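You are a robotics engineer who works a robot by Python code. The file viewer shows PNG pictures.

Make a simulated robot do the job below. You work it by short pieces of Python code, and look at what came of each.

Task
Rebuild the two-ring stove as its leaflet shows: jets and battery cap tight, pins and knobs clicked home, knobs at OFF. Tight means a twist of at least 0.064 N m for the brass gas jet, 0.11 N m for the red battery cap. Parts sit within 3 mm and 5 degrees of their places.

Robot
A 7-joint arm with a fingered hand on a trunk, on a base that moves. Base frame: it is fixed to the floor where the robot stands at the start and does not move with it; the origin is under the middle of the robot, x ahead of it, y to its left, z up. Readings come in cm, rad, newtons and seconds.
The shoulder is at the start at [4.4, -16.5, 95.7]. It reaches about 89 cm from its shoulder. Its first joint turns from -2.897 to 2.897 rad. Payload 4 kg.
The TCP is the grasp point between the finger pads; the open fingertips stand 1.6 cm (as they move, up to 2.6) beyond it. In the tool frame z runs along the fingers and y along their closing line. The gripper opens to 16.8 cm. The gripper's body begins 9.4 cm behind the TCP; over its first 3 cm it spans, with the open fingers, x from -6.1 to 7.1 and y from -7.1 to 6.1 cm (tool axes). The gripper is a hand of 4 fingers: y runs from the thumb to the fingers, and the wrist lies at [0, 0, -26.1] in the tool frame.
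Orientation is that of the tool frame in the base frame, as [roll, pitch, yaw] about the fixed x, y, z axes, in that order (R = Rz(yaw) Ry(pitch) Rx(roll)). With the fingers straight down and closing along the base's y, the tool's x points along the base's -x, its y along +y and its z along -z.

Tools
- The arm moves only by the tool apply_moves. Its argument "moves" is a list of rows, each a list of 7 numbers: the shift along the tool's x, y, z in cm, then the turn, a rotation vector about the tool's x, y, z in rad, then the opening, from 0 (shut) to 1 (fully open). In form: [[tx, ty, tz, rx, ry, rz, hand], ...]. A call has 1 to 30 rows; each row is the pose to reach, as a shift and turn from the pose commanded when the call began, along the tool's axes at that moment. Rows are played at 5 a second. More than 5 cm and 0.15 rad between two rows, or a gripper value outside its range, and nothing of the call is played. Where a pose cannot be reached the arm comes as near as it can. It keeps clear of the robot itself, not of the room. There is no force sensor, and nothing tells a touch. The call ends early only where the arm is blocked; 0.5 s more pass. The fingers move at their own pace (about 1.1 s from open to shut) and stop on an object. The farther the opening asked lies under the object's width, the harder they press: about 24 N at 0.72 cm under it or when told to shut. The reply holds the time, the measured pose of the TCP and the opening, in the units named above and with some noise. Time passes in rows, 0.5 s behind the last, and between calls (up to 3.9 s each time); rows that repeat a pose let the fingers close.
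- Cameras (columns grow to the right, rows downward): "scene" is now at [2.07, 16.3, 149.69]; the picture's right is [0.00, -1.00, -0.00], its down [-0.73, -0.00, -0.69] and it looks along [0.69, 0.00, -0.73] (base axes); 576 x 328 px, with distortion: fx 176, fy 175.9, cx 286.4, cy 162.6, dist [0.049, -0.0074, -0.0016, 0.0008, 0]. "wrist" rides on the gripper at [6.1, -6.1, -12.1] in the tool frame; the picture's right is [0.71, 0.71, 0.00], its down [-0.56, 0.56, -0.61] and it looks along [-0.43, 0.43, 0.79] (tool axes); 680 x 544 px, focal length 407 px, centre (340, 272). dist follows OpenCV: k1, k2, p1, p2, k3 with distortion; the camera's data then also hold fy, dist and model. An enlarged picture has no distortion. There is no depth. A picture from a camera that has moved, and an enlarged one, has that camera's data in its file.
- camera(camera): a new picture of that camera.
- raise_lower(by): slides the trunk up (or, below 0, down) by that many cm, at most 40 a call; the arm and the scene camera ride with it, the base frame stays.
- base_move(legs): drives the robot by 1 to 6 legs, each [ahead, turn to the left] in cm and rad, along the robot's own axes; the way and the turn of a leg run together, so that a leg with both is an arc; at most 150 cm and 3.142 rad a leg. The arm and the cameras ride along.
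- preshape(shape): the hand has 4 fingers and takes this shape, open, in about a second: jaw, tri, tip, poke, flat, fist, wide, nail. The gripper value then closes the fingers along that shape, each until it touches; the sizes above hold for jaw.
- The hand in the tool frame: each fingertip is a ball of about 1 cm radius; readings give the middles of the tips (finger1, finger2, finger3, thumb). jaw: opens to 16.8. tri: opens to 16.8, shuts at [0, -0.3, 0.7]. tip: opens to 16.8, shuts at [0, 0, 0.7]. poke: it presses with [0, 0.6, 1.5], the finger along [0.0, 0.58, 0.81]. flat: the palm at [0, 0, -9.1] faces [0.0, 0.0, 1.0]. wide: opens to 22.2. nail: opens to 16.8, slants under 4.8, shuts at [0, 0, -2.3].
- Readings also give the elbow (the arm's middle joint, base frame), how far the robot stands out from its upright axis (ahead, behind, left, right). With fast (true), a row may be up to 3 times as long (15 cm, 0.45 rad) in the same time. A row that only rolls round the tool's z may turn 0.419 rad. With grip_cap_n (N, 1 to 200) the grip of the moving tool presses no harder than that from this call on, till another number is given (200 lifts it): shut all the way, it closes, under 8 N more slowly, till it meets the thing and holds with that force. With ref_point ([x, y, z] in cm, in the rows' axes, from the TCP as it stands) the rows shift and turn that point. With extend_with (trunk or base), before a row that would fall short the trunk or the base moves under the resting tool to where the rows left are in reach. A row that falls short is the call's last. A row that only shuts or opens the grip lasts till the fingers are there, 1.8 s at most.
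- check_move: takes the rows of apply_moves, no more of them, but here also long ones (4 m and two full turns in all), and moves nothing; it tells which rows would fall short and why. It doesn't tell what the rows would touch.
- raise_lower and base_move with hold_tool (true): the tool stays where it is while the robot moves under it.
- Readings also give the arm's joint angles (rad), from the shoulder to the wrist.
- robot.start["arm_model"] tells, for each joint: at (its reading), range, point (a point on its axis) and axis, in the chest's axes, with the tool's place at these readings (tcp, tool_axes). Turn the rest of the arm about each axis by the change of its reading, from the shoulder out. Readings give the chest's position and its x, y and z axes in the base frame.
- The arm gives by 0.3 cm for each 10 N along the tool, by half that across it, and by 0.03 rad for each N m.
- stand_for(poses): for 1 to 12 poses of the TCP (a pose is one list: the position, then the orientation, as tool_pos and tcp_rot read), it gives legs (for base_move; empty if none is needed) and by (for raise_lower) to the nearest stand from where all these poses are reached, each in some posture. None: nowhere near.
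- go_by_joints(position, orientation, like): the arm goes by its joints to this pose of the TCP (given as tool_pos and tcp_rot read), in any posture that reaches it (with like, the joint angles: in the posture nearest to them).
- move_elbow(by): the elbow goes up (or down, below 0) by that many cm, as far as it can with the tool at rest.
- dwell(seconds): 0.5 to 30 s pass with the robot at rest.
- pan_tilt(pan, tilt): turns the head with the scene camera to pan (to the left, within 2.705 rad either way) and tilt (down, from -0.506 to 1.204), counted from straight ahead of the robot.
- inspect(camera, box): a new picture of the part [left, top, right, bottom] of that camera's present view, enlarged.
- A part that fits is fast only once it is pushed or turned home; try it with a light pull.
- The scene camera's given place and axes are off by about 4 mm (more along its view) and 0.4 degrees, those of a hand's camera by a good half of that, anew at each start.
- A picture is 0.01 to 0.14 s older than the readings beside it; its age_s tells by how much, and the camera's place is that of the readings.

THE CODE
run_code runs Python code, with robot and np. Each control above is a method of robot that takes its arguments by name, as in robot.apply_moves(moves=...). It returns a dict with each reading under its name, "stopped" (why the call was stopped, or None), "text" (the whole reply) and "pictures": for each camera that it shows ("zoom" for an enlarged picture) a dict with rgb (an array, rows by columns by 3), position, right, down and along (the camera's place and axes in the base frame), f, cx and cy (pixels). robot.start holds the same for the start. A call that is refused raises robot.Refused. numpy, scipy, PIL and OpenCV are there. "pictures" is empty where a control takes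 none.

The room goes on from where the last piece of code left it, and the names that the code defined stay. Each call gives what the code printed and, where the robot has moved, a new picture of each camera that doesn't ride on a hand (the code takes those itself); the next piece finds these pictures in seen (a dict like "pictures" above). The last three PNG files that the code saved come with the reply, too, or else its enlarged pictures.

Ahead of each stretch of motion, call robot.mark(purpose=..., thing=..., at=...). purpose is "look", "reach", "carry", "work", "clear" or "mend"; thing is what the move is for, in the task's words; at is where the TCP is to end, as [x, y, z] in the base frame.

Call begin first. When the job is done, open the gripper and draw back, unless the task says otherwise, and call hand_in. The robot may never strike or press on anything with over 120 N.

Request:
begin()

```text
The code runs in /workdir/runs/start0.
t: 0.0
tool_pos: [27.57, -38.88, 107.24]
tcp_rot: [-3.141, -0.001, 3.141]
grip_width: 16.77
shape: jaw
fingertips: [[9.3, 0.01, 0.69], [-0.03, 9.31, 0.73], [-9.27, 0.06, 0.73], [-0.07, -9.27, 0.67]]
joint angles: [1.669, -0.75, 0.058, 1.513, -0.724, 1.573, -1.765]
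elbow: [7.38, -20.82, 129.65]
trunk travel left (down, up): [-52.0, 7.0]
robot x, y, heading: [0.27, 0.28, -0.002]
stands out: [38.1, 25.5, 26.7, 49.4]
chest position: [-0.0, -0.03, 103.7]
chest axes: [[1.0, 0.0, 0.0], [0.0, 1.0, 0.0001], [0.0, -0.0001, 1.0]]
head pan, tilt: [0.002, 0.815]
at 0 s; pictures: scene
```

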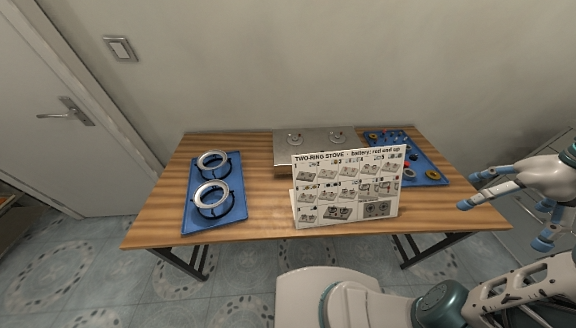

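```python
print(robot.start.keys())
print(robot.start['arm_model'])
from PIL import Image
def save(p,name,scale=1):
    im=Image.fromarray(p['rgb'].astype(np.uint8))
    if scale!=1: im=im.resize((int(im.width*scale),int(im.height*scale)),Image.LANCZOS)
    im.save(name)
r=robot.inspect(camera='scene',box=[285,138,415,232])
print({k:v for k,v in r['pictures']['zoom'].items() if k!='rgb'}, r['pictures']['zoom']['rgb'].shape)
save(r['pictures']['zoom'],'a.png')
r=robot.inspect(camera='scene',box=[350,120,460,200])
save(r['pictures']['zoom'],'b.png')
r=robot.inspect(camera='scene',box=[165,140,275,240])
save(r['pictures']['zoom'],'c.png')
```

```text
dict_keys(['stopped', 'text', 't', 'tool_pos', 'tcp_rot', 'grip_width', 'shape', 'fingertips', 'joint angles', 'elbow', 'trunk travel left (down, up)', 'robot x, y, heading', 'stands out', 'chest position', 'chest axes', 'head pan, tilt', 'pictures', 'arm_model'])
{'at': [1.66923, -0.74997, 0.0569, 1.51233, -0.72501, 1.57219, -1.76488], 'range': [[-2.86234, 2.86234], [-2.35619, 2.35619], [-1.46608, 2.05949], [0.03491, 2.56563], [-1.46608, 1.46608], [-2.00713, 2.00713], [-3.00197, 3.00197]], 'point': [[6.0, 0.01, -15.97], [4.37, -16.51, -7.97], [4.37, -16.51, 0.01], [7.46, -20.55, 25.99], [20.28, -37.36, 29.61], [27.63, -38.81, 29.62], [27.63, -38.82, 22.62]], 'axis': [[0.0, -0.0001, -1.0], [0.0, -0.0001, -1.0], [0.7951, 0.6065, -0.0001], [0.7951, 0.6065, -0.0001], [0.0009, -0.0012, -1.0], [0.1929, 0.9812, -0.0011], [-0.0005, -0.001, -1.0]], 'slides': [False, False, False, False, False, False, False], 'tcp': [27.62, -38.83, 3.54], 'tool_axes': [[-1.0, 0.0001, 0.0005], [0.0001, 1.0, -0.001], [-0.0005, -0.001, -1.0]]}
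{'position': array([  2.07,  16.3 , 149.69]), 'right': array([ 1.7e-03, -1.0e+00, -1.0e-04]), 'down': array([-0.7274, -0.0012, -0.6862]), 'along': array([ 0.6862,  0.0012, -0.7274]), 'f': 613.4, 'cx': 71.7, 'cy': 85.6, 'age_s': 0.04} (326, 576, 3)
at 0 s; pictures: a.png, b.png, c.png
```

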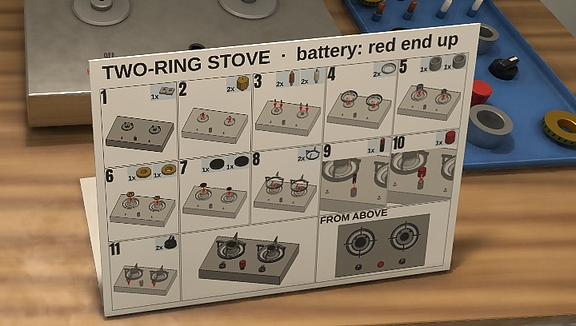

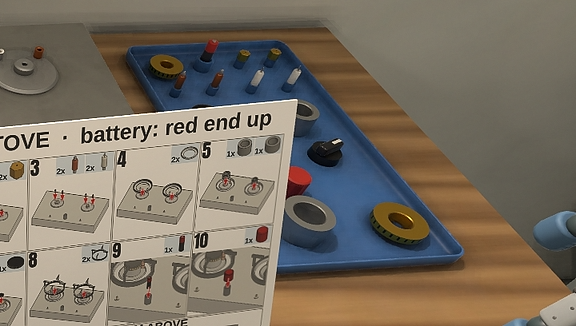

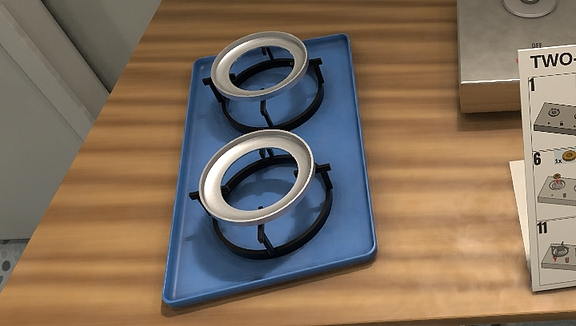

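```python
def zoom(box,name=None,cam='scene',scale=1):
    r=robot.inspect(camera=cam,box=list(box))
    p=r['pictures']['zoom']
    if name: save(p,name,scale)
    return p
p=zoom([290,155,350,189],'a.png',scale=2);print(p['f'],p['rgb'].shape)
p=zoom([345,150,405,184],'b.png',scale=2)
p=zoom([290,178,350,212],'c.png',scale=2)
```

```text
1688.6 (326, 576, 3)
at 0 s; pictures: a.png, b.png, c.png
```

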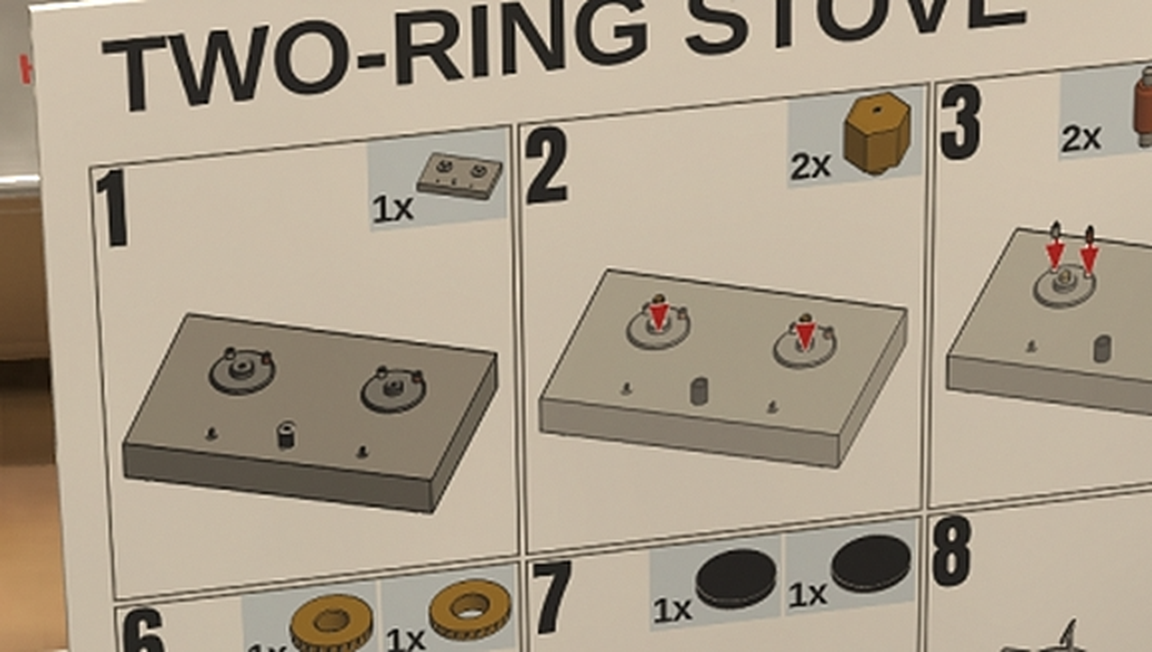

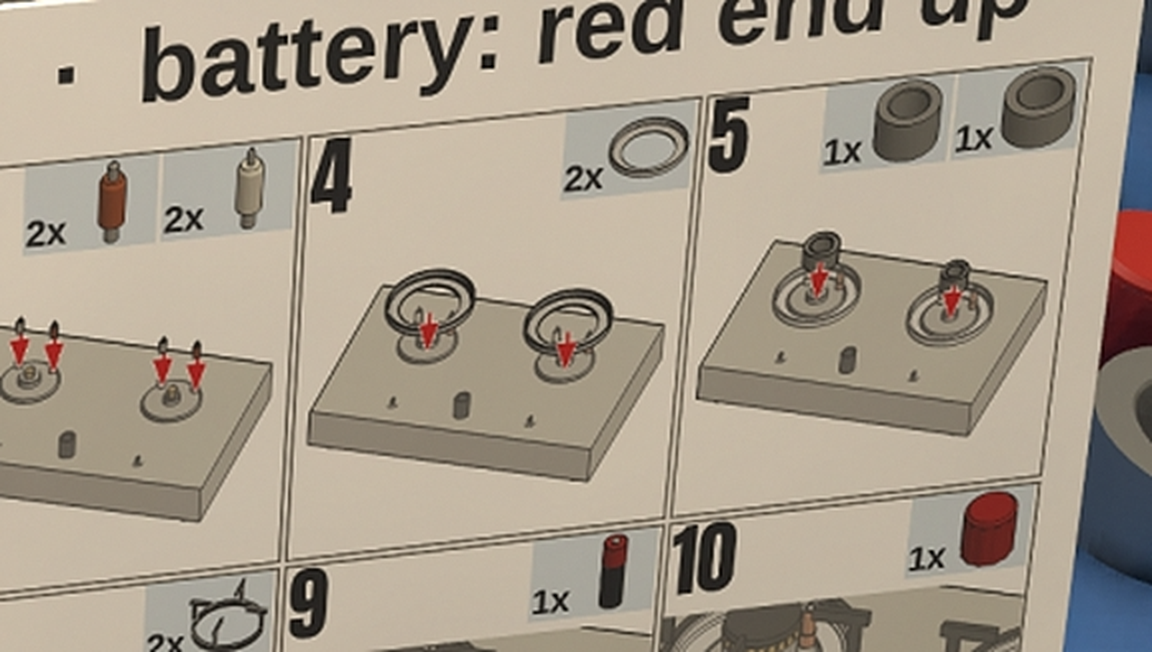

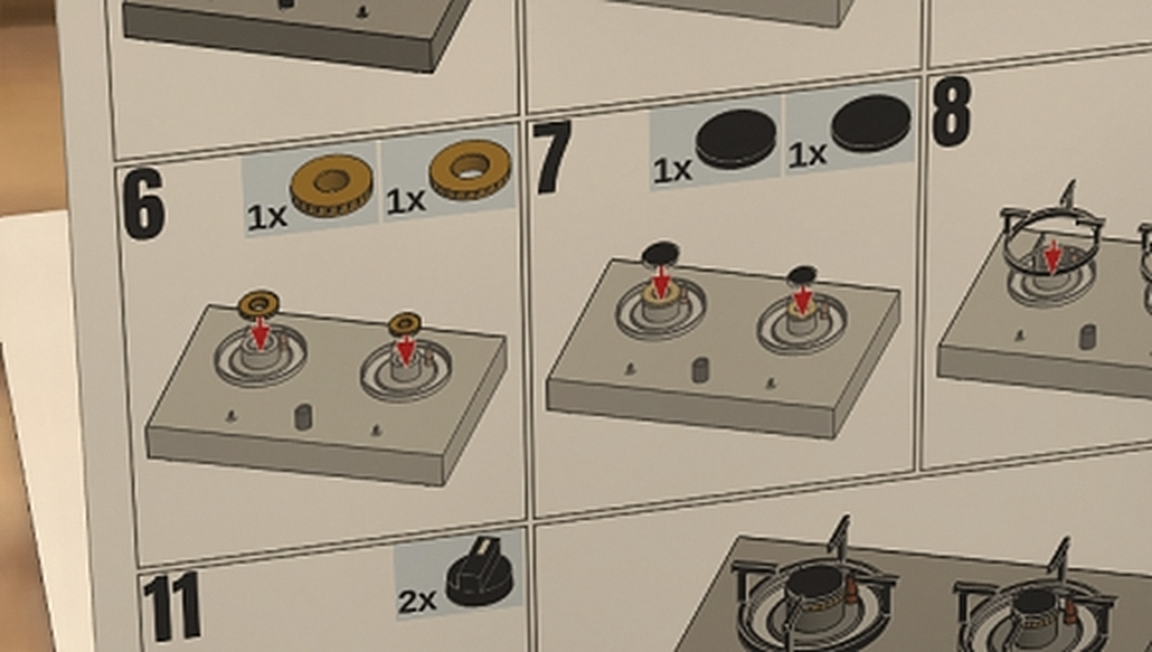

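```python
p=zoom([345,174,405,208],'a.png',scale=2)
p=zoom([290,198,355,232],'b.png',scale=2)
p=zoom([345,194,405,228],'c.png',scale=2)
```

```text
at 0 s; pictures: a.png, b.png, c.png
```

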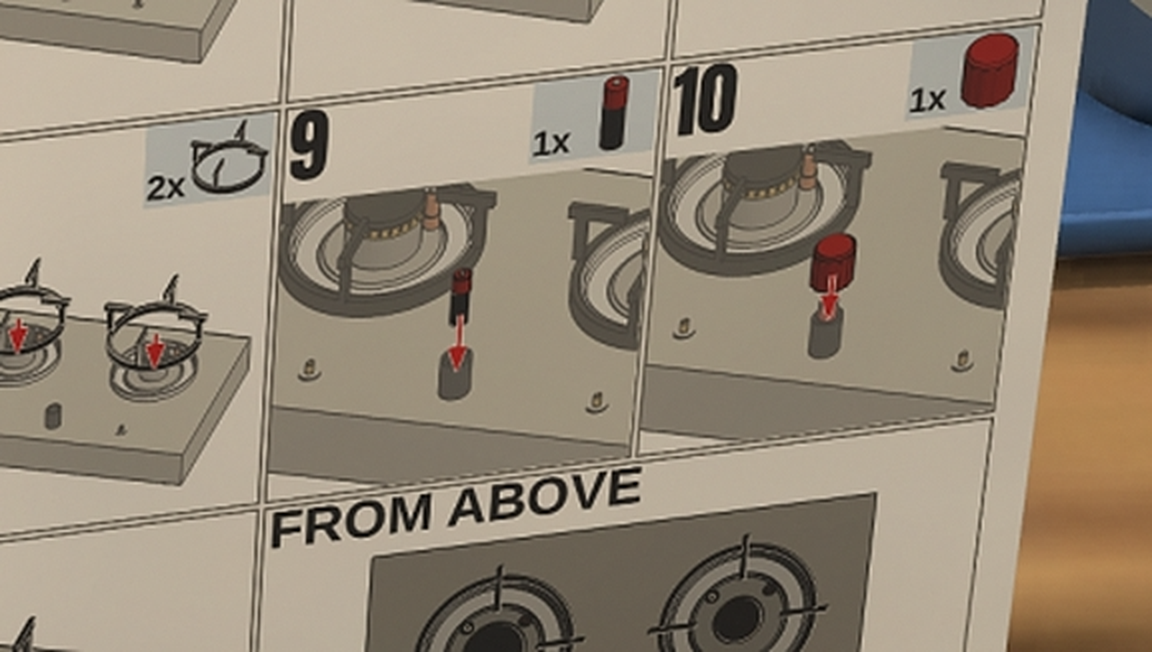

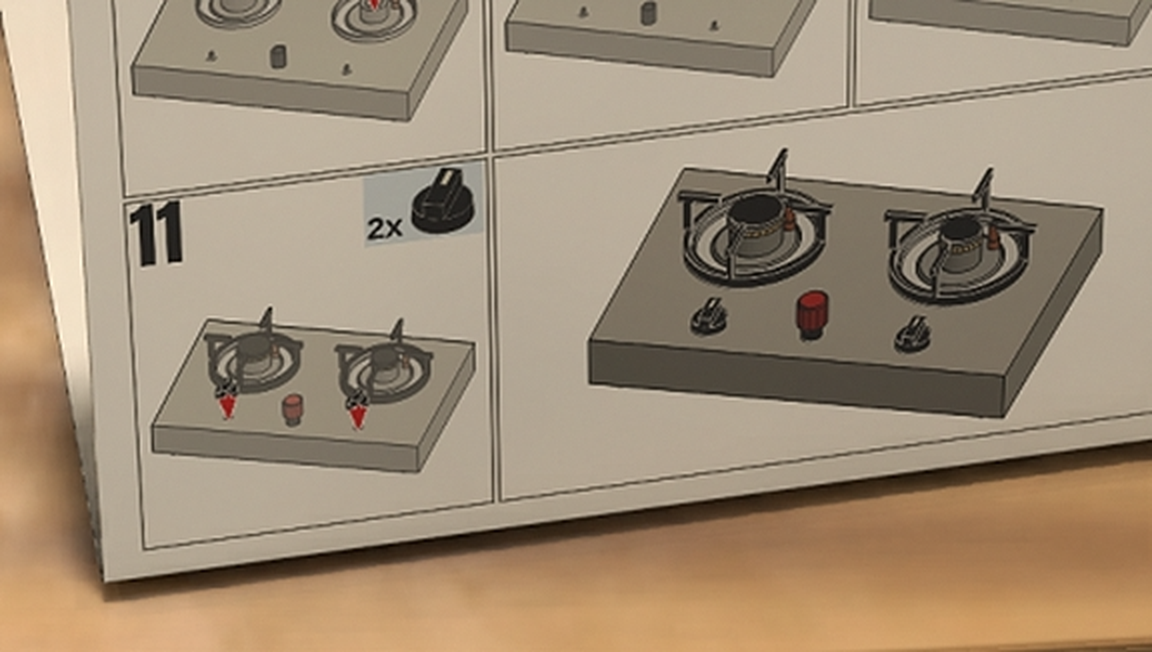

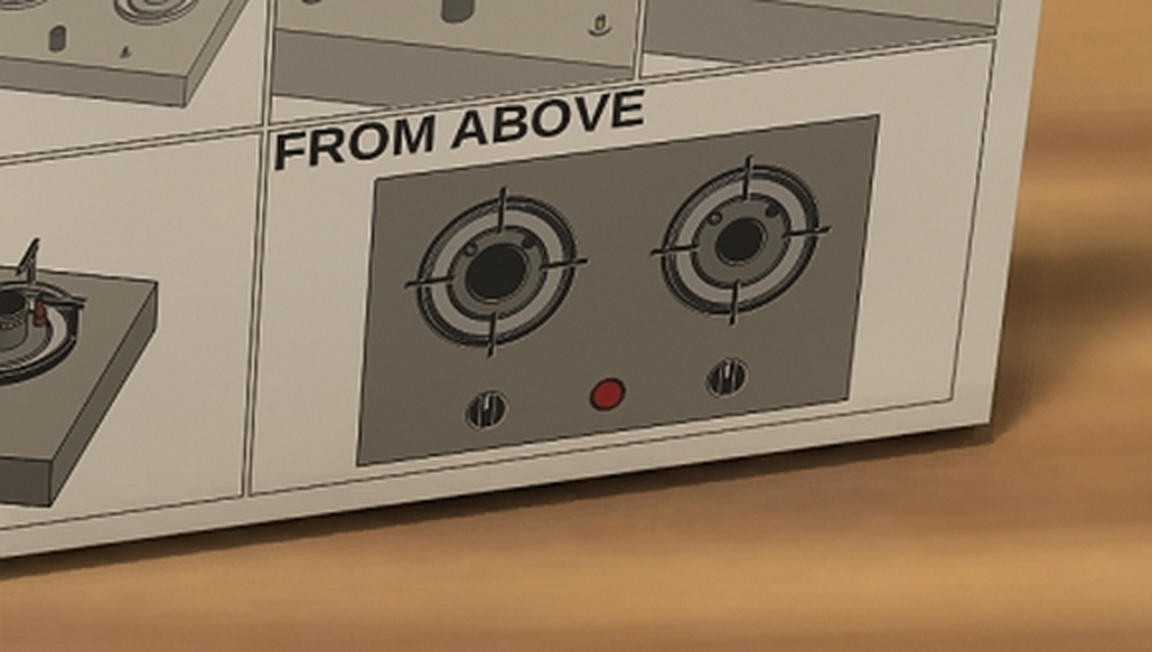

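```python
p=zoom([268,120,364,174],'a.png',scale=2)
p=zoom([358,124,422,160],'b.png',scale=2)
p=zoom([390,150,460,190],'c.png',scale=2)
print(robot.start['pictures']['scene'].keys())
print({k:v for k,v in robot.start['pictures']['scene'].items() if k!='rgb'})
```

```text
dict_keys(['position', 'right', 'down', 'along', 'f', 'cx', 'cy', 'fy', 'dist', 'model', 'age_s', 'rgb'])
{'position': array([  2.07,  16.3 , 149.69]), 'right': array([ 1.7e-03, -1.0e+00, -1.0e-04]), 'down': array([-0.7274, -0.0012, -0.6862]), 'along': array([ 0.6862,  0.0012, -0.7274]), 'f': 176.0, 'cx': 286.4, 'cy': 162.6, 'fy': 175.9, 'dist': array([ 0.049 , -0.0074, -0.0016,  0.0008,  0.    ]), 'model': 'radial', 'age_s': 0.04}
at 0 s; pictures: a.png, b.png, c.png
```

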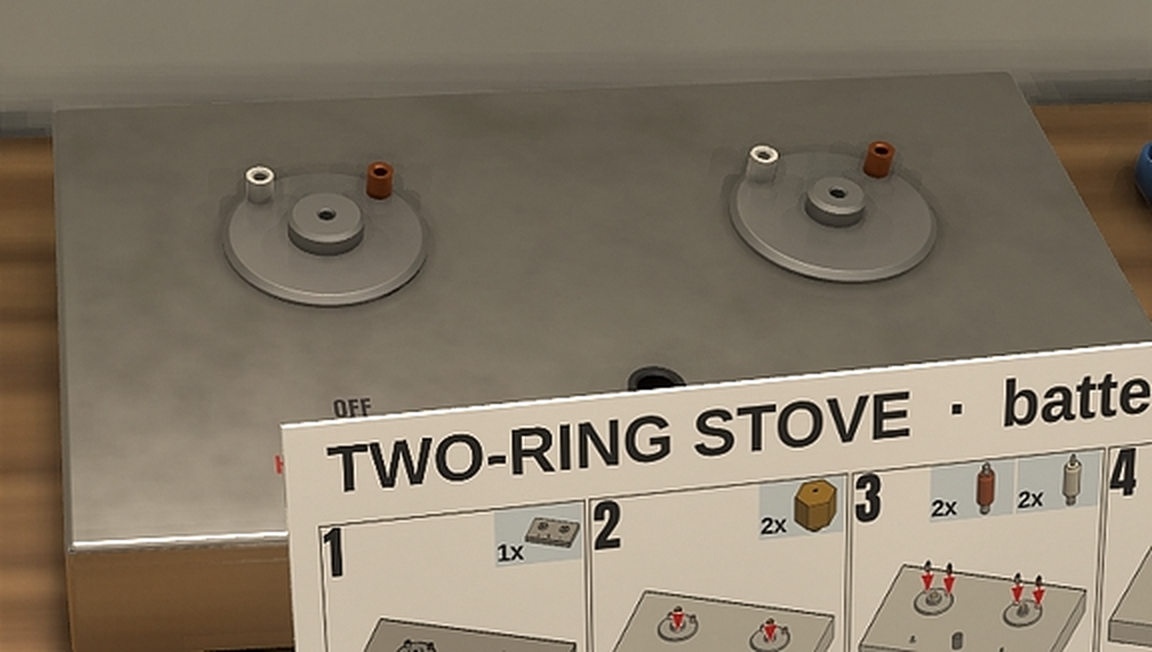

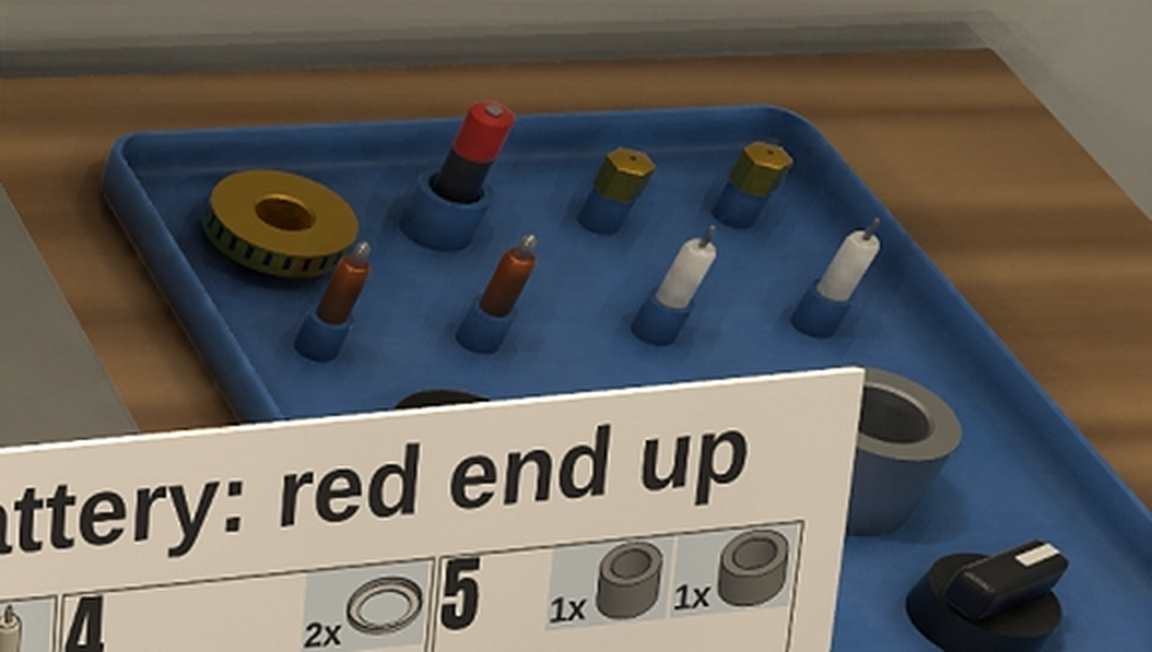

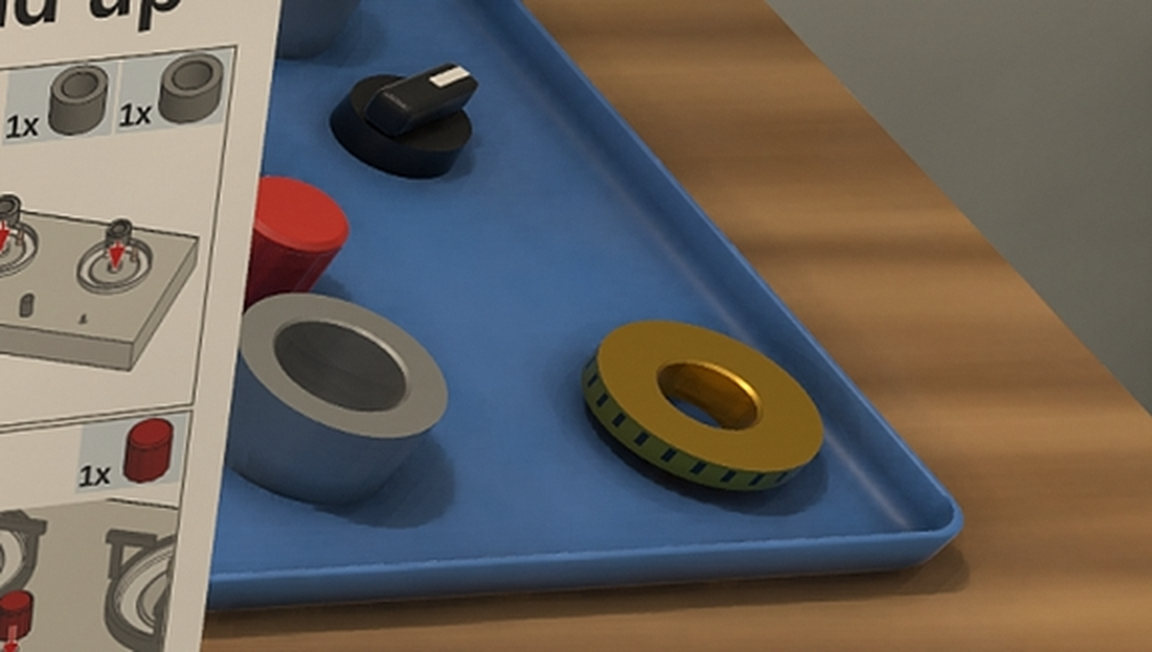

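```python
import cv2, pickle
from scipy.spatial.transform import Rotation as Rot
def ray(p,u,v):
    if 'dist' in p and p.get('dist') is not None and np.any(p['dist']):
        K=np.array([[p['f'],0,p['cx']],[0,p.get('fy',p['f']),p['cy']],[0,0,1]])
        x,y=cv2.undistortPoints(np.array([[[u,v]]],float),K,np.array(p['dist'],float))[0,0]
    else:
        x=(u-p['cx'])/p['f'];y=(v-p['cy'])/p.get('fy',p['f'])
    d=x*np.array(p['right'])+y*np.array(p['down'])+np.array(p['along'])
    return np.array(p['position'],float),d/np.linalg.norm(d)
def onz(p,u,v,z):
    o,d=ray(p,u,v); return o+d*(z-o[2])/d[2]
def proj(p,X):
    X=np.atleast_2d(np.array(X,float))-p['position']
    c=np.stack([X@p['right'],X@p['down'],X@p['along']],1)
    x=c[:,0]/c[:,2];y=c[:,1]/c[:,2]
    if 'dist' in p and p.get('dist') is not None and np.any(p['dist']):
        k1,k2,p1,p2,k3=p['dist'];r2=x*x+y*y;s=1+k1*r2+k2*r2**2+k3*r2**3
        x,y=x*s+2*p1*x*y+p2*(r2+2*x*x), y*s+p1*(r2+2*y*y)+2*p2*x*y
    return np.stack([x*p['f']+p['cx'],y*p.get('fy',p['f'])+p['cy']],1)
def tri(obs):
    A=np.zeros((3,3));b=np.zeros(3)
    rs=[ray(*o) for o in obs]
    for o,d in rs:
        M=np.eye(3)-np.outer(d,d);A+=M;b+=M@o
    X=np.linalg.solve(A,b)
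    return X,[float(np.linalg.norm(np.cross(X-o,d))) for o,d in rs]
np.set_printoptions(precision=2,suppress=True,linewidth=150)
r=robot.camera(camera='wrist'); w0=r['pictures']['wrist']; save(w0,'a.png',1.5)
print({k:v for k,v in w0.items() if k!='rgb'})
print(r['text'])
s0=robot.start['pictures']['scene']
for z in (70,75,80):
    print(z,[onz(s0,u,v,z) for u,v in [(120,248),(512,227),(184,132),(413,125)]])
```

```text
{'position': array([ 21.61, -44.94, 119.38]), 'right': array([-0.71,  0.71,  0.  ]), 'down': array([0.56, 0.56, 0.61]), 'along': array([ 0.43,  0.43, -0.79]), 'f': 407.1, 'cx': 340.0, 'cy': 272.0, 'age_s': 0.024}
taken
70 [array([28.21, 85.48, 70.  ]), array([ 37.97, -83.29,  70.  ]), array([107.76,  91.29,  70.  ]), array([116.26, -78.95,  70.  ])]
75 [array([26.57, 81.14, 75.  ]), array([ 35.71, -77.04,  75.  ]), array([101.13,  86.58,  75.  ]), array([109.1 , -72.98,  75.  ])]
80 [array([24.93, 76.8 , 80.  ]), array([ 33.46, -70.79,  80.  ]), array([94.49, 81.88, 80.  ]), array([101.93, -67.  ,  80.  ])]
at 0 s; pictures: a.png
```

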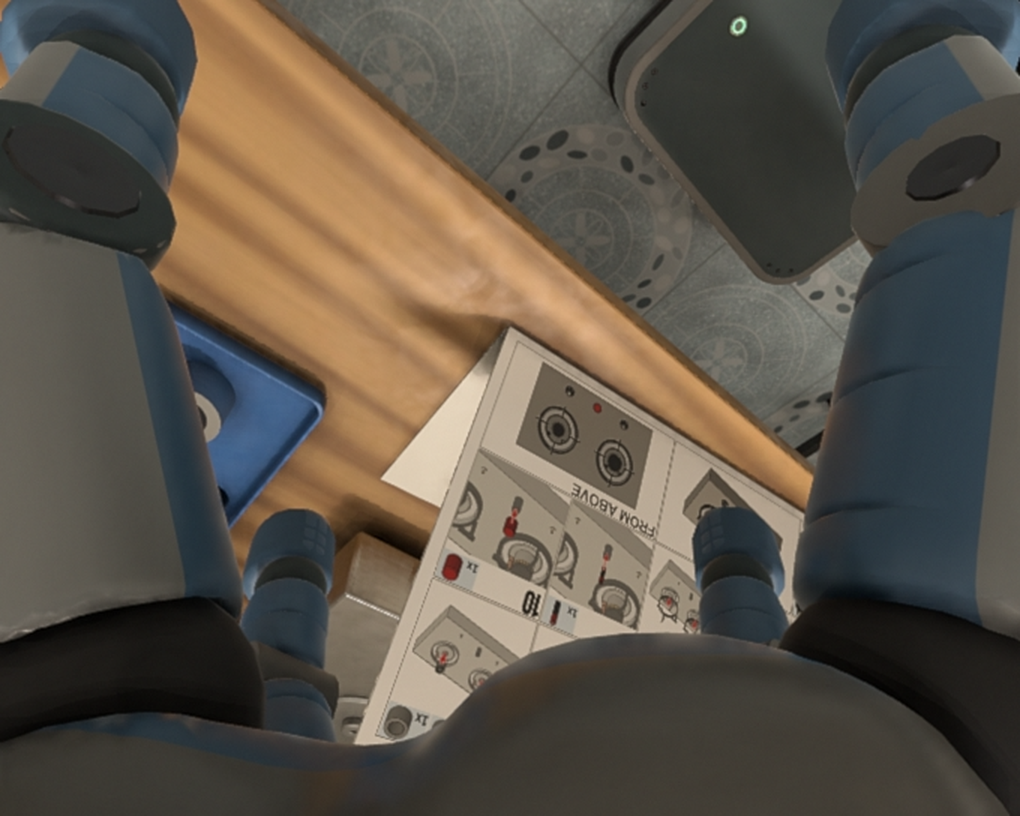

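```python
pz=zoom([345,194,405,228])
X,e=tri([(pz,990/2,423/2),(w0,511/1.5,326/1.5)]);print('leaflet BR',X,e)
X,e=tri([(pz,607/2,394/2),(w0,597/1.5,408/1.5)]);print('red dot',X,e)
p=zoom([280,135,420,235],'a.png',scale=2)
pa=p
p=zoom([90,100,340,260],'b.png',scale=2); pb=p
p=zoom([300,100,560,260],'c.png',scale=2); pc=p
```

```text
leaflet BR [ 37.03 -29.13  80.91] [0.3710597191837141, 0.3710597191837068]
red dot [ 36.81 -20.11  82.57] [0.34192868495421325, 0.34192868495420536]
at 0 s; pictures: a.png, b.png, c.png
```

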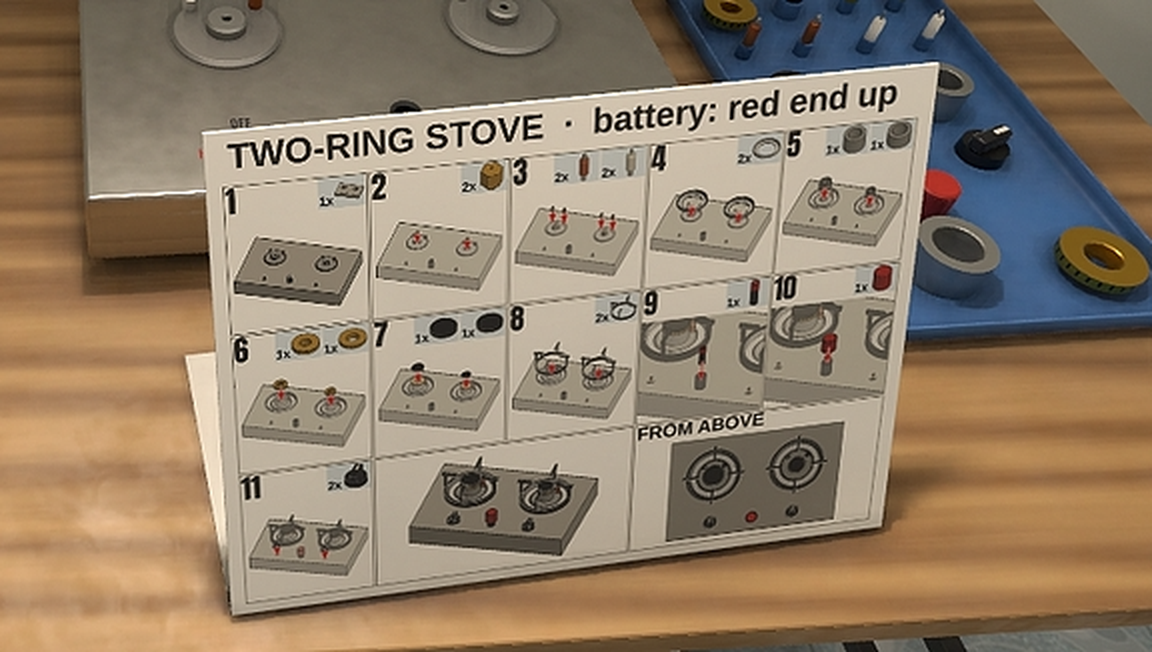

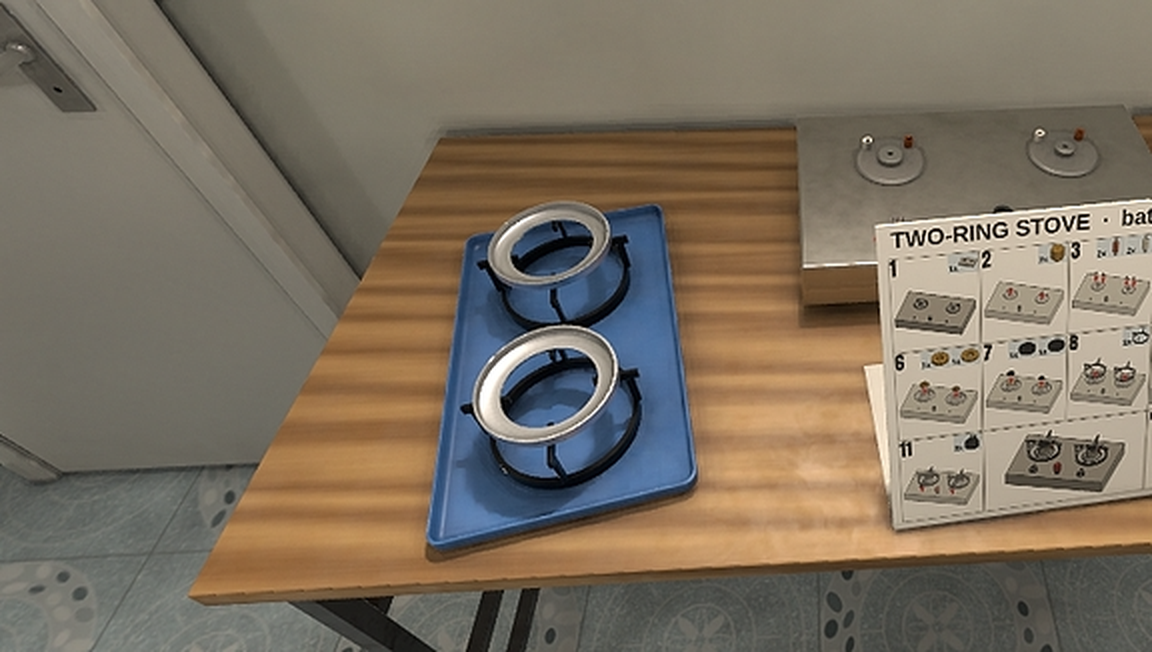

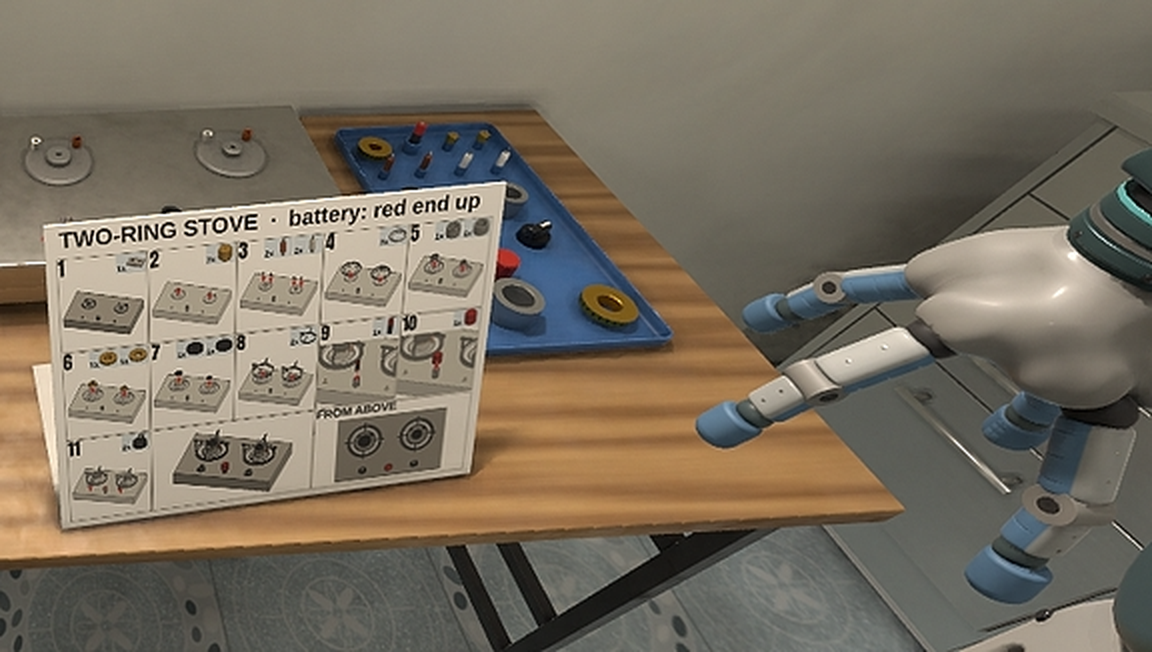

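```python
pts=[]
for a,b in [((883,525),(511,326)),((751,517),(597,408)),((882,276),(452,567)),((753,292),(556,612)),((897,134),(397,721)),((715,476),(613,462)),((796,464),(558,428))]:
    X,e=tri([(pa,a[0]/2,a[1]/2),(w0,b[0]/1.5,b[1]/1.5)]);print(X,np.round(e,2));pts.append(X)
pts=np.array(pts);c=pts.mean(0);n=np.linalg.svd(pts-c)[2][2];print(n)
def onplane(p,u,v,c,n):
    o,d=ray(p,u,v);return o+d*((c-o)@n)/(d@n)
for q in [(203,132),(938,62),(232,613),(883,525)]:
    print(q,onplane(pa,q[0]/2,q[1]/2,c,n))
print('leaflet foot',onz(pa,185/2,355/2,80.3), onz(w0,383/1.5,479/1.5,80.3))
print('table',[onz(pb,190/2,597/2,80.3),onz(pb,440/2,138/2,80.3),onz(pc,903/2,511/2,80.3),onz(pc,538/2,109/2,80.3)])
print('stove front left top', [onz(pa,86/2,195/2,z) for z in (86,87,88,89)], onz(pa,90/2,256/2,81))
print('burners',onz(pb,890/2,160/2,88),onz(pb,1064/2,155/2,88))
print('rtray',onz(pc,335/2,130/2,81.5),onz(pc,495/2,125/2,81.5),onz(pc,673/2,338/2,81.5))
print('ltray',[onz(pb,u/2,v/2,81.5) for u,v in [(468,236),(662,205),(698,480),(428,545)]])
```

```text
[ 37.03 -29.17  81.05] [0.32 0.32]
[ 36.81 -20.11  82.57] [0.34 0.34]
[ 45.31 -26.01  95.99] [0.25 0.25]
[ 44.15 -17.97  95.88] [0.23 0.23]
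[ 49.67 -25.39 103.49] [0.23 0.23]
[ 38.05 -17.27  85.47] [0.35 0.35]
[ 38.85 -22.6   85.41] [0.28 0.28]
[ 0.86  0.11 -0.5 ]
(203, 132) [ 46.19  14.62 106.67]
(938, 62) [ 51.77 -27.01 106.82]
(232, 613) [31.18 12.57 80.38]
(883, 525) [ 36.87 -29.38  80.64]
leaflet foot [50.16 15.3  80.3 ] [ 56.81 -25.79  80.3 ]
table [array([24.79, 76.72, 80.3 ]), array([92.42, 80.56, 80.3 ]), array([ 33.03, -70.52,  80.3 ]), array([100.46, -67.23,  80.3 ])]
stove front left top [array([60.62, 22.7 , 86.  ]), array([59.7, 22.6, 87. ]), array([58.78, 22.5 , 88.  ]), array([57.86, 22.4 , 89.  ])] [58.83 22.56 81.  ]
burners [77.75 11.72 88.  ] [ 78.84 -11.62  88.  ]
rtray [ 93.19 -31.75  81.5 ] [ 94.51 -57.03  81.5 ] [ 53.33 -59.49  81.5 ]
ltray [array([69.88, 67.5 , 81.5 ]), array([75.94, 42.97, 81.5 ]), array([35.6 , 31.98, 81.5 ]), array([29.07, 56.3 , 81.5 ])]
at 0 s; pictures: none, as the robot has not moved
```

```python
p=zoom([250,200,576,328],'a.png',scale=2)
D=[np.pi,0,np.pi]
def pose(x,y,z,yaw=np.pi): return [x,y,z,np.pi,0,yaw]
for name,ps in dict(rt=[pose(88,-48,84),pose(58,-52,83)],stove=[pose(78,12,90),pose(79,-12,90)],both=[pose(88,-48,84),pose(58,-52,83),pose(78,12,90),pose(79,-12,90),pose(64,0,92)],left=[pose(42,46,86),pose(62,52,86),pose(78,12,90),pose(79,-12,90)]).items():
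    try:
        r=robot.stand_for(poses=ps);print(name,r['text'])
    except Exception as e: print(name,e)
```

```text
rt legs: [[0.0, -0.965], [118.59, 0.0], [0.0, 2.536]]
by: 0.0
stove legs: [[15.0, 0.0], [0.0, 1.571]]
by: 0.0
both legs: None
by: None
left legs: [[0.0, 0.464], [16.77, 0.0], [0.0, 1.107]]
by: 0.0
at 0 s; pictures: scene, a.png
```

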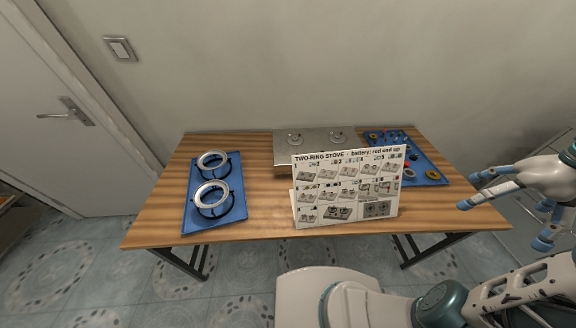

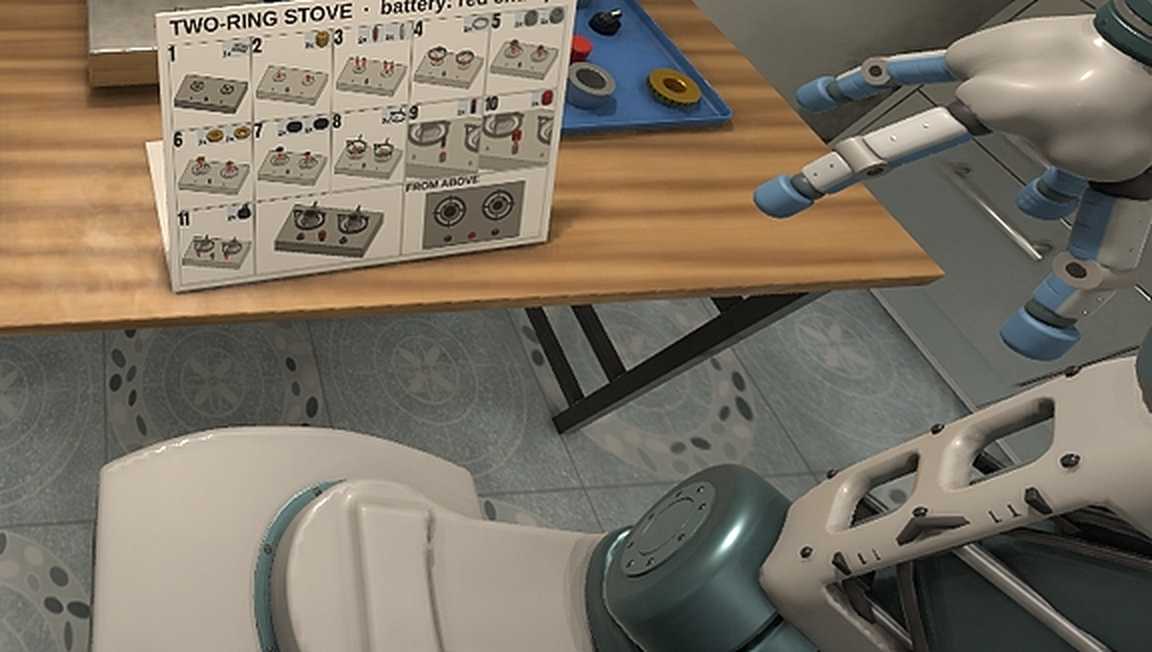

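```python
for z in (20,30,60,70,75,80,85):
    print(z,onz(p,100/2,468/2,z),onz(p,280/2,427/2,z),onz(p,470/2,470/2,z),'| ring',onz(p,253/2,600/2,z),onz(p,335/2,481/2,z),'| wristpic',onz(w0,618/1.5,100/1.5,z),onz(w0,785/1.5,283/1.5,z))
AM=robot.start['arm_model']
AT=np.array(AM['at']);RNG=np.array(AM['range']);PT=np.array(AM['point']);AX=np.array(AM['axis']);AX/=np.linalg.norm(AX,axis=1)[:,None]
TCP0=np.array(AM['tcp']);TA0=np.array(AM['tool_axes']).T
def fk(q):
    R=np.eye(3);t=np.zeros(3);P=[];A=[]
    for i in range(7):
        P.append(R@PT[i]+t);A.append(R@AX[i])
        Ri=Rot.from_rotvec(AX[i]*(q[i]-AT[i])).as_matrix()
        t=t+R@(PT[i]-Ri@PT[i]);R=R@Ri
    return R@TCP0+t,R@TA0,np.array(P),np.array(A)
print(fk(np.zeros(7)))
print(fk(np.array([0,0,1.2,0.2,0,1.5,0])))
```

```text
20 [26.46 22.53 20.  ] [32.6  -8.43 20.  ] [ 26.28 -39.19  20.  ] | ring [ 9.58 -1.04 20.  ] [ 24.68 -16.36  20.  ] | wristpic [ 24.13 -19.79  20.  ] [21.83 24.45 20.  ]
30 [24.58 22.05 30.  ] [30.24 -6.53 30.  ] [ 24.41 -34.91  30.  ] | ring [ 9.   0.3 30. ] [ 22.94 -13.84  30.  ] | wristpic [ 23.88 -22.32  30.  ] [21.81 17.47 30.  ]
60 [18.94 20.61 60.  ] [23.18 -0.81 60.  ] [ 18.81 -22.08  60.  ] | ring [ 7.26  4.31 60.  ] [17.71 -6.29 60.  ] | wristpic [ 23.11 -29.91  60.  ] [21.74 -3.48 60.  ]
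70 [17.06 20.13 70.  ] [20.83  1.1  70.  ] [ 16.94 -17.8   70.  ] | ring [ 6.69  5.65 70.  ] [15.97 -3.77 70.  ] | wristpic [ 22.86 -32.44  70.  ] [ 21.72 -10.46  70.  ]
75 [16.12 19.89 75.  ] [19.65  2.06 75.  ] [ 16.01 -15.66  75.  ] | ring [ 6.4   6.32 75.  ] [15.09 -2.51 75.  ] | wristpic [ 22.73 -33.71  75.  ] [ 21.71 -13.95  75.  ]
80 [15.18 19.65 80.  ] [18.47  3.01 80.  ] [ 15.08 -13.52  80.  ] | ring [ 6.11  6.98 80.  ] [14.22 -1.25 80.  ] | wristpic [ 22.61 -34.98  80.  ] [ 21.7  -17.44  80.  ]
85 [14.24 19.41 85.  ] [17.3   3.96 85.  ] [ 14.14 -11.38  85.  ] | ring [ 5.82  7.65 85.  ] [13.35  0.01 85.  ] | wristpic [ 22.48 -36.24  85.  ] [ 21.69 -20.94  85.  ]
(array([22.61,  0.02, 80.95]), array([[-0., -1.,  0.],
       [ 1., -0.,  0.],
       [-0.,  0.,  1.]]), array([[  6.  ,   0.01, -15.97],
       [ 22.6 ,   0.01,  -7.97],
       [ 22.6 ,   0.01,   0.01],
       [ 26.2 ,   0.02,  26.24],
       [ 22.62,   0.02,  47.38],
       [ 22.62,   0.02,  54.87],
       [ 22.62,   0.02,  61.87]]), array([[ 0., -0., -1.],
       [-0., -0., -1.],
       [-0.,  1., -0.],
       [-0.,  1., -0.],
       [ 1.,  0., -0.],
       [-0.,  1., -0.],
       [ 0.,  0.,  1.]]))
(array([ 82.21,   0.01, -10.77]), array([[-0.  ,  0.97,  0.24],
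       [ 1.  ,  0.  , -0.  ],
       [-0.  ,  0.24, -0.97]]), array([[  6.  ,   0.01, -15.97],
       [ 22.6 ,   0.01,  -7.97],
       [ 22.6 ,   0.01,   0.01],
       [ 48.35,   0.02,   6.15],
       [ 68.58,   0.02,  13.28],
       [ 75.96,   0.02,  14.56],
       [ 77.64,   0.01,   7.76]]), array([[ 0.  , -0.  , -1.  ],
       [-0.  , -0.  , -1.  ],
       [-0.  ,  1.  , -0.  ],
       [-0.  ,  1.  , -0.  ],
       [ 0.17, -0.  , -0.99],
       [-0.  ,  1.  , -0.  ],
       [ 0.24, -0.  , -0.97]]))
at 0 s; pictures: none, as the robot has not moved
```

```python
pl=zoom([380,220,470,280],'a.png',scale=2)
pl2=zoom([135,235,225,295],'b.png',scale=2)
print(onz(p,555/2,428/2,0), onz(pc,497/2,648/2,0))
def Rof(rpy): return Rot.from_euler('xyz',rpy).as_matrix()
def rel(p0,R0,p1,R1,g):
    return list(R0.T@(np.array(p1)-p0))+list(Rot.from_matrix(R0.T@R1).as_rotvec())+[g]
p0=np.array(robot.start['tool_pos']);R0=Rof(robot.start['tcp_rot'])
for tgt in [(70,0,90),(75,0,90),(77,0,90),(70,-30,86),(60,-50,84)]:
    r=robot.check_move(moves=[rel(p0,R0,tgt,R0,1)]);print(tgt,r['text'])
```

```text
[ 37.22 -67.2    0.  ] [ 42.14 -72.67   0.  ]
(70, 0, 90) every row is in reach
fingertips at the last pose, as now bent (base frame): [[60.7, 0.1, 89.3], [70.0, 9.4, 89.2], [79.3, 0.1, 89.3], [70.0, -9.2, 89.3]]
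(75, 0, 90) every row is in reach
fingertips at the last pose, as now bent (base frame): [[65.7, 0.1, 89.3], [75.0, 9.4, 89.2], [84.3, 0.1, 89.3], [75.0, -9.2, 89.3]]
(77, 0, 90) would fall short: row 1 (row 1: the arm can't take that pose from this posture; short by 1.0 cm and 0.0 rad; the last pose is in reach with the trunk moved by 5.0 cm; with extend_with the robot looks for a place from which the rows are in reach)
fingertips at the last pose, as now bent (base frame): [[67.7, 0.1, 89.3], [77.0, 9.4, 89.2], [86.3, 0.1, 89.2], [77.0, -9.2, 89.3]]
(70, -30, 86) every row is in reach
fingertips at the last pose, as now bent (base frame): [[60.8, -29.9, 85.3], [70.1, -20.6, 85.3], [79.4, -29.9, 85.3], [70.1, -39.2, 85.3]]
(60, -50, 84) would fall short: row 1 (row 1: the arm can't take that pose from this posture; short by 2.8 cm and 0.0 rad; no clear posture reaches the last pose from here; it does with the base 10.0 cm ahead and 0.0 to the left; it does with the tool turned by [-0.262, 0.0, 0.0] rad about the base axes; with extend_with the robot looks for a place from which the rows are in reach)
fingertips at the last pose, as now bent (base frame): [[50.8, -50.0, 83.3], [60.1, -40.7, 83.3], [69.4, -50.0, 83.3], [60.1, -59.3, 83.3]]
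at 0 s; pictures: scene, a.png, b.png
```

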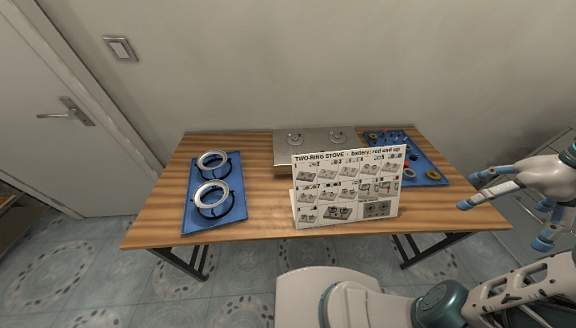

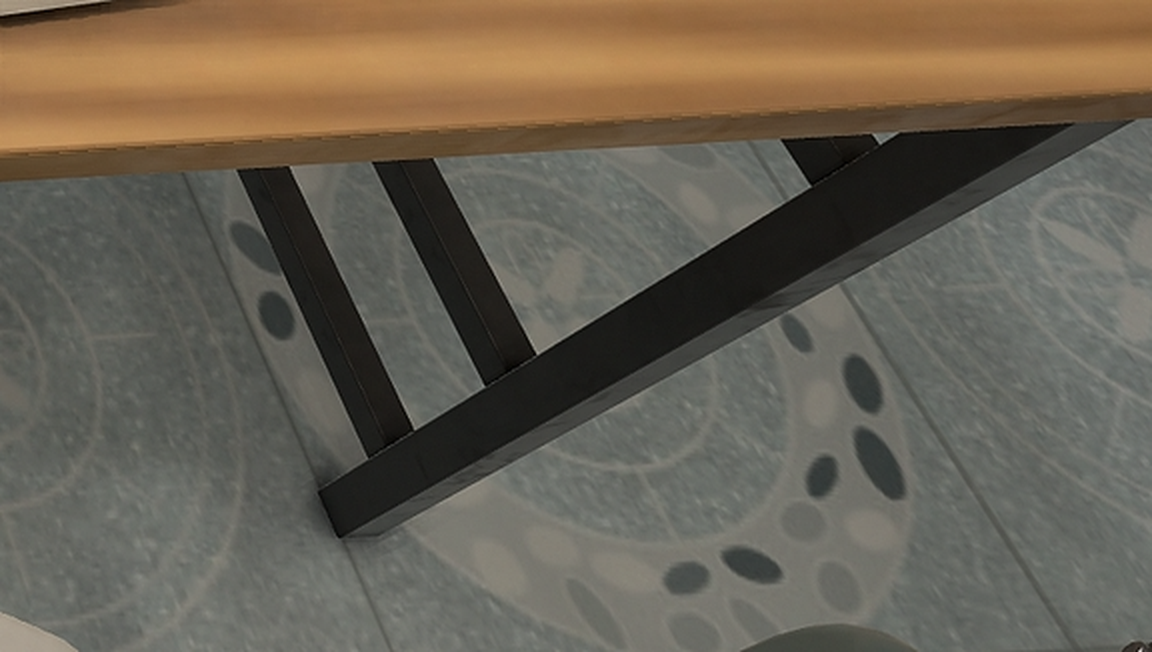

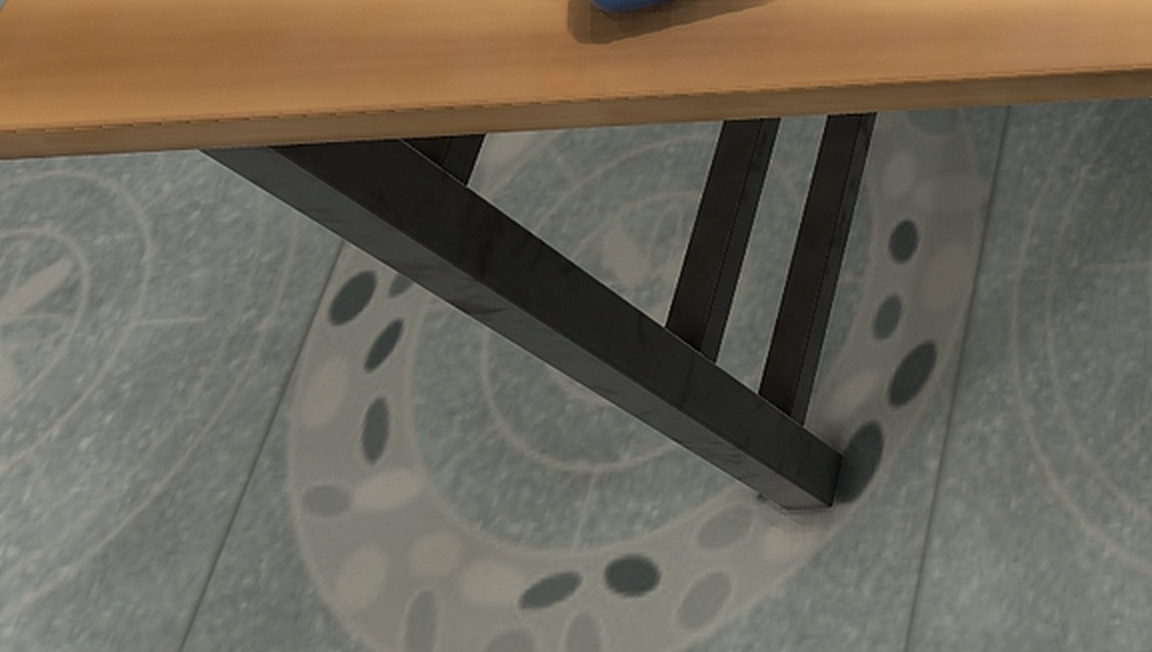

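```python
pt=zoom([358,124,422,160]); ps=zoom([268,120,364,174]); pt2=zoom([390,150,460,190])
for n,(u,v) in dict(jet1=(603,218),jet2=(738,212),bat=(440,225),r1=(320,345),r2=(482,338),w1=(658,328),w2=(820,320),ringS=(275,240)).items():
    print(n,onz(pt,u/2,v/2,80.7))
for n,(u,v) in dict(knob=(400,140),bodyL=(320,440),ringL=(690,420)).items():
    print(n,onz(pt2,u/2,v/2,80.7))
for z in (86,87,88,89):
  print(z,[onz(ps,u/2,v/2,z) for u,v in [(53,110),(1010,73),(70,548),(326,238),(834,218),(352,407)]])
print([onz(pl,u/2,v/2,0) for u,v in [(320,492),(340,537),(380,533)]],[onz(pl2,u/2,v/2,0) for u,v in [(843,457),(832,507),(785,510)]])
print([onz(pl,u/2,v/2,80.3) for u,v in [(0,153),(1150,92)]],[onz(pl2,u/2,v/2,80.3) for u,v in [(0,130),(1150,68)]])
```

```text
jet1 [ 89.82 -48.04  80.7 ]
jet2 [ 90.16 -52.81  80.7 ]
bat [ 89.43 -42.3   80.7 ]
r1 [ 83.12 -36.05  80.7 ]
r2 [ 83.48 -41.52  80.7 ]
w1 [ 84.   -47.53  80.7 ]
w2 [ 84.42 -53.07  80.7 ]
ringS [ 88.61 -36.38  80.7 ]
knob [ 70.17 -51.66  80.7 ]
bodyL [ 57.45 -43.14  80.7 ]
ringL [ 58.25 -54.73  80.7 ]
86 [array([89.95, 24.94, 86.  ]), array([ 93.19, -23.8 ,  86.  ]), array([60.24, 22.58, 86.  ]), array([79.93, 11.58, 86.  ]), array([ 81.45, -12.51,  86.  ]), array([68.5 , 10.82, 86.  ])]
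87 [array([88.57, 24.8 , 87.  ]), array([ 91.76, -23.17,  87.  ]), array([59.32, 22.48, 87.  ]), array([78.7 , 11.65, 87.  ]), array([ 80.2 , -12.06,  87.  ]), array([67.46, 10.91, 87.  ])]
88 [array([87.19, 24.67, 88.  ]), array([ 90.33, -22.54,  88.  ]), array([58.41, 22.38, 88.  ]), array([77.48, 11.73, 88.  ]), array([ 78.95, -11.61,  88.  ]), array([66.41, 10.99, 88.  ])]
89 [array([85.81, 24.53, 89.  ]), array([ 88.9 , -21.91,  89.  ]), array([57.5 , 22.28, 89.  ]), array([76.26, 11.8 , 89.  ]), array([ 77.71, -11.15,  89.  ]), array([65.37, 11.08, 89.  ])]
[array([ 38.9 , -67.42,   0.  ]), array([ 36.15, -67.61,   0.  ]), array([ 36.4 , -70.44,   0.  ])] [array([30.95, 74.23,  0.  ]), array([28.15, 74.08,  0.  ]), array([27.98, 77.09,  0.  ])]
[array([ 30.01, -15.69,  80.3 ]), array([ 32.33, -58.52,  80.3 ])] [array([24.98, 74.81, 80.3 ]), array([27.1 , 36.09, 80.3 ])]
at 0 s; pictures: 033_zoom.png, 034_zoom.png, 035_zoom.png
```

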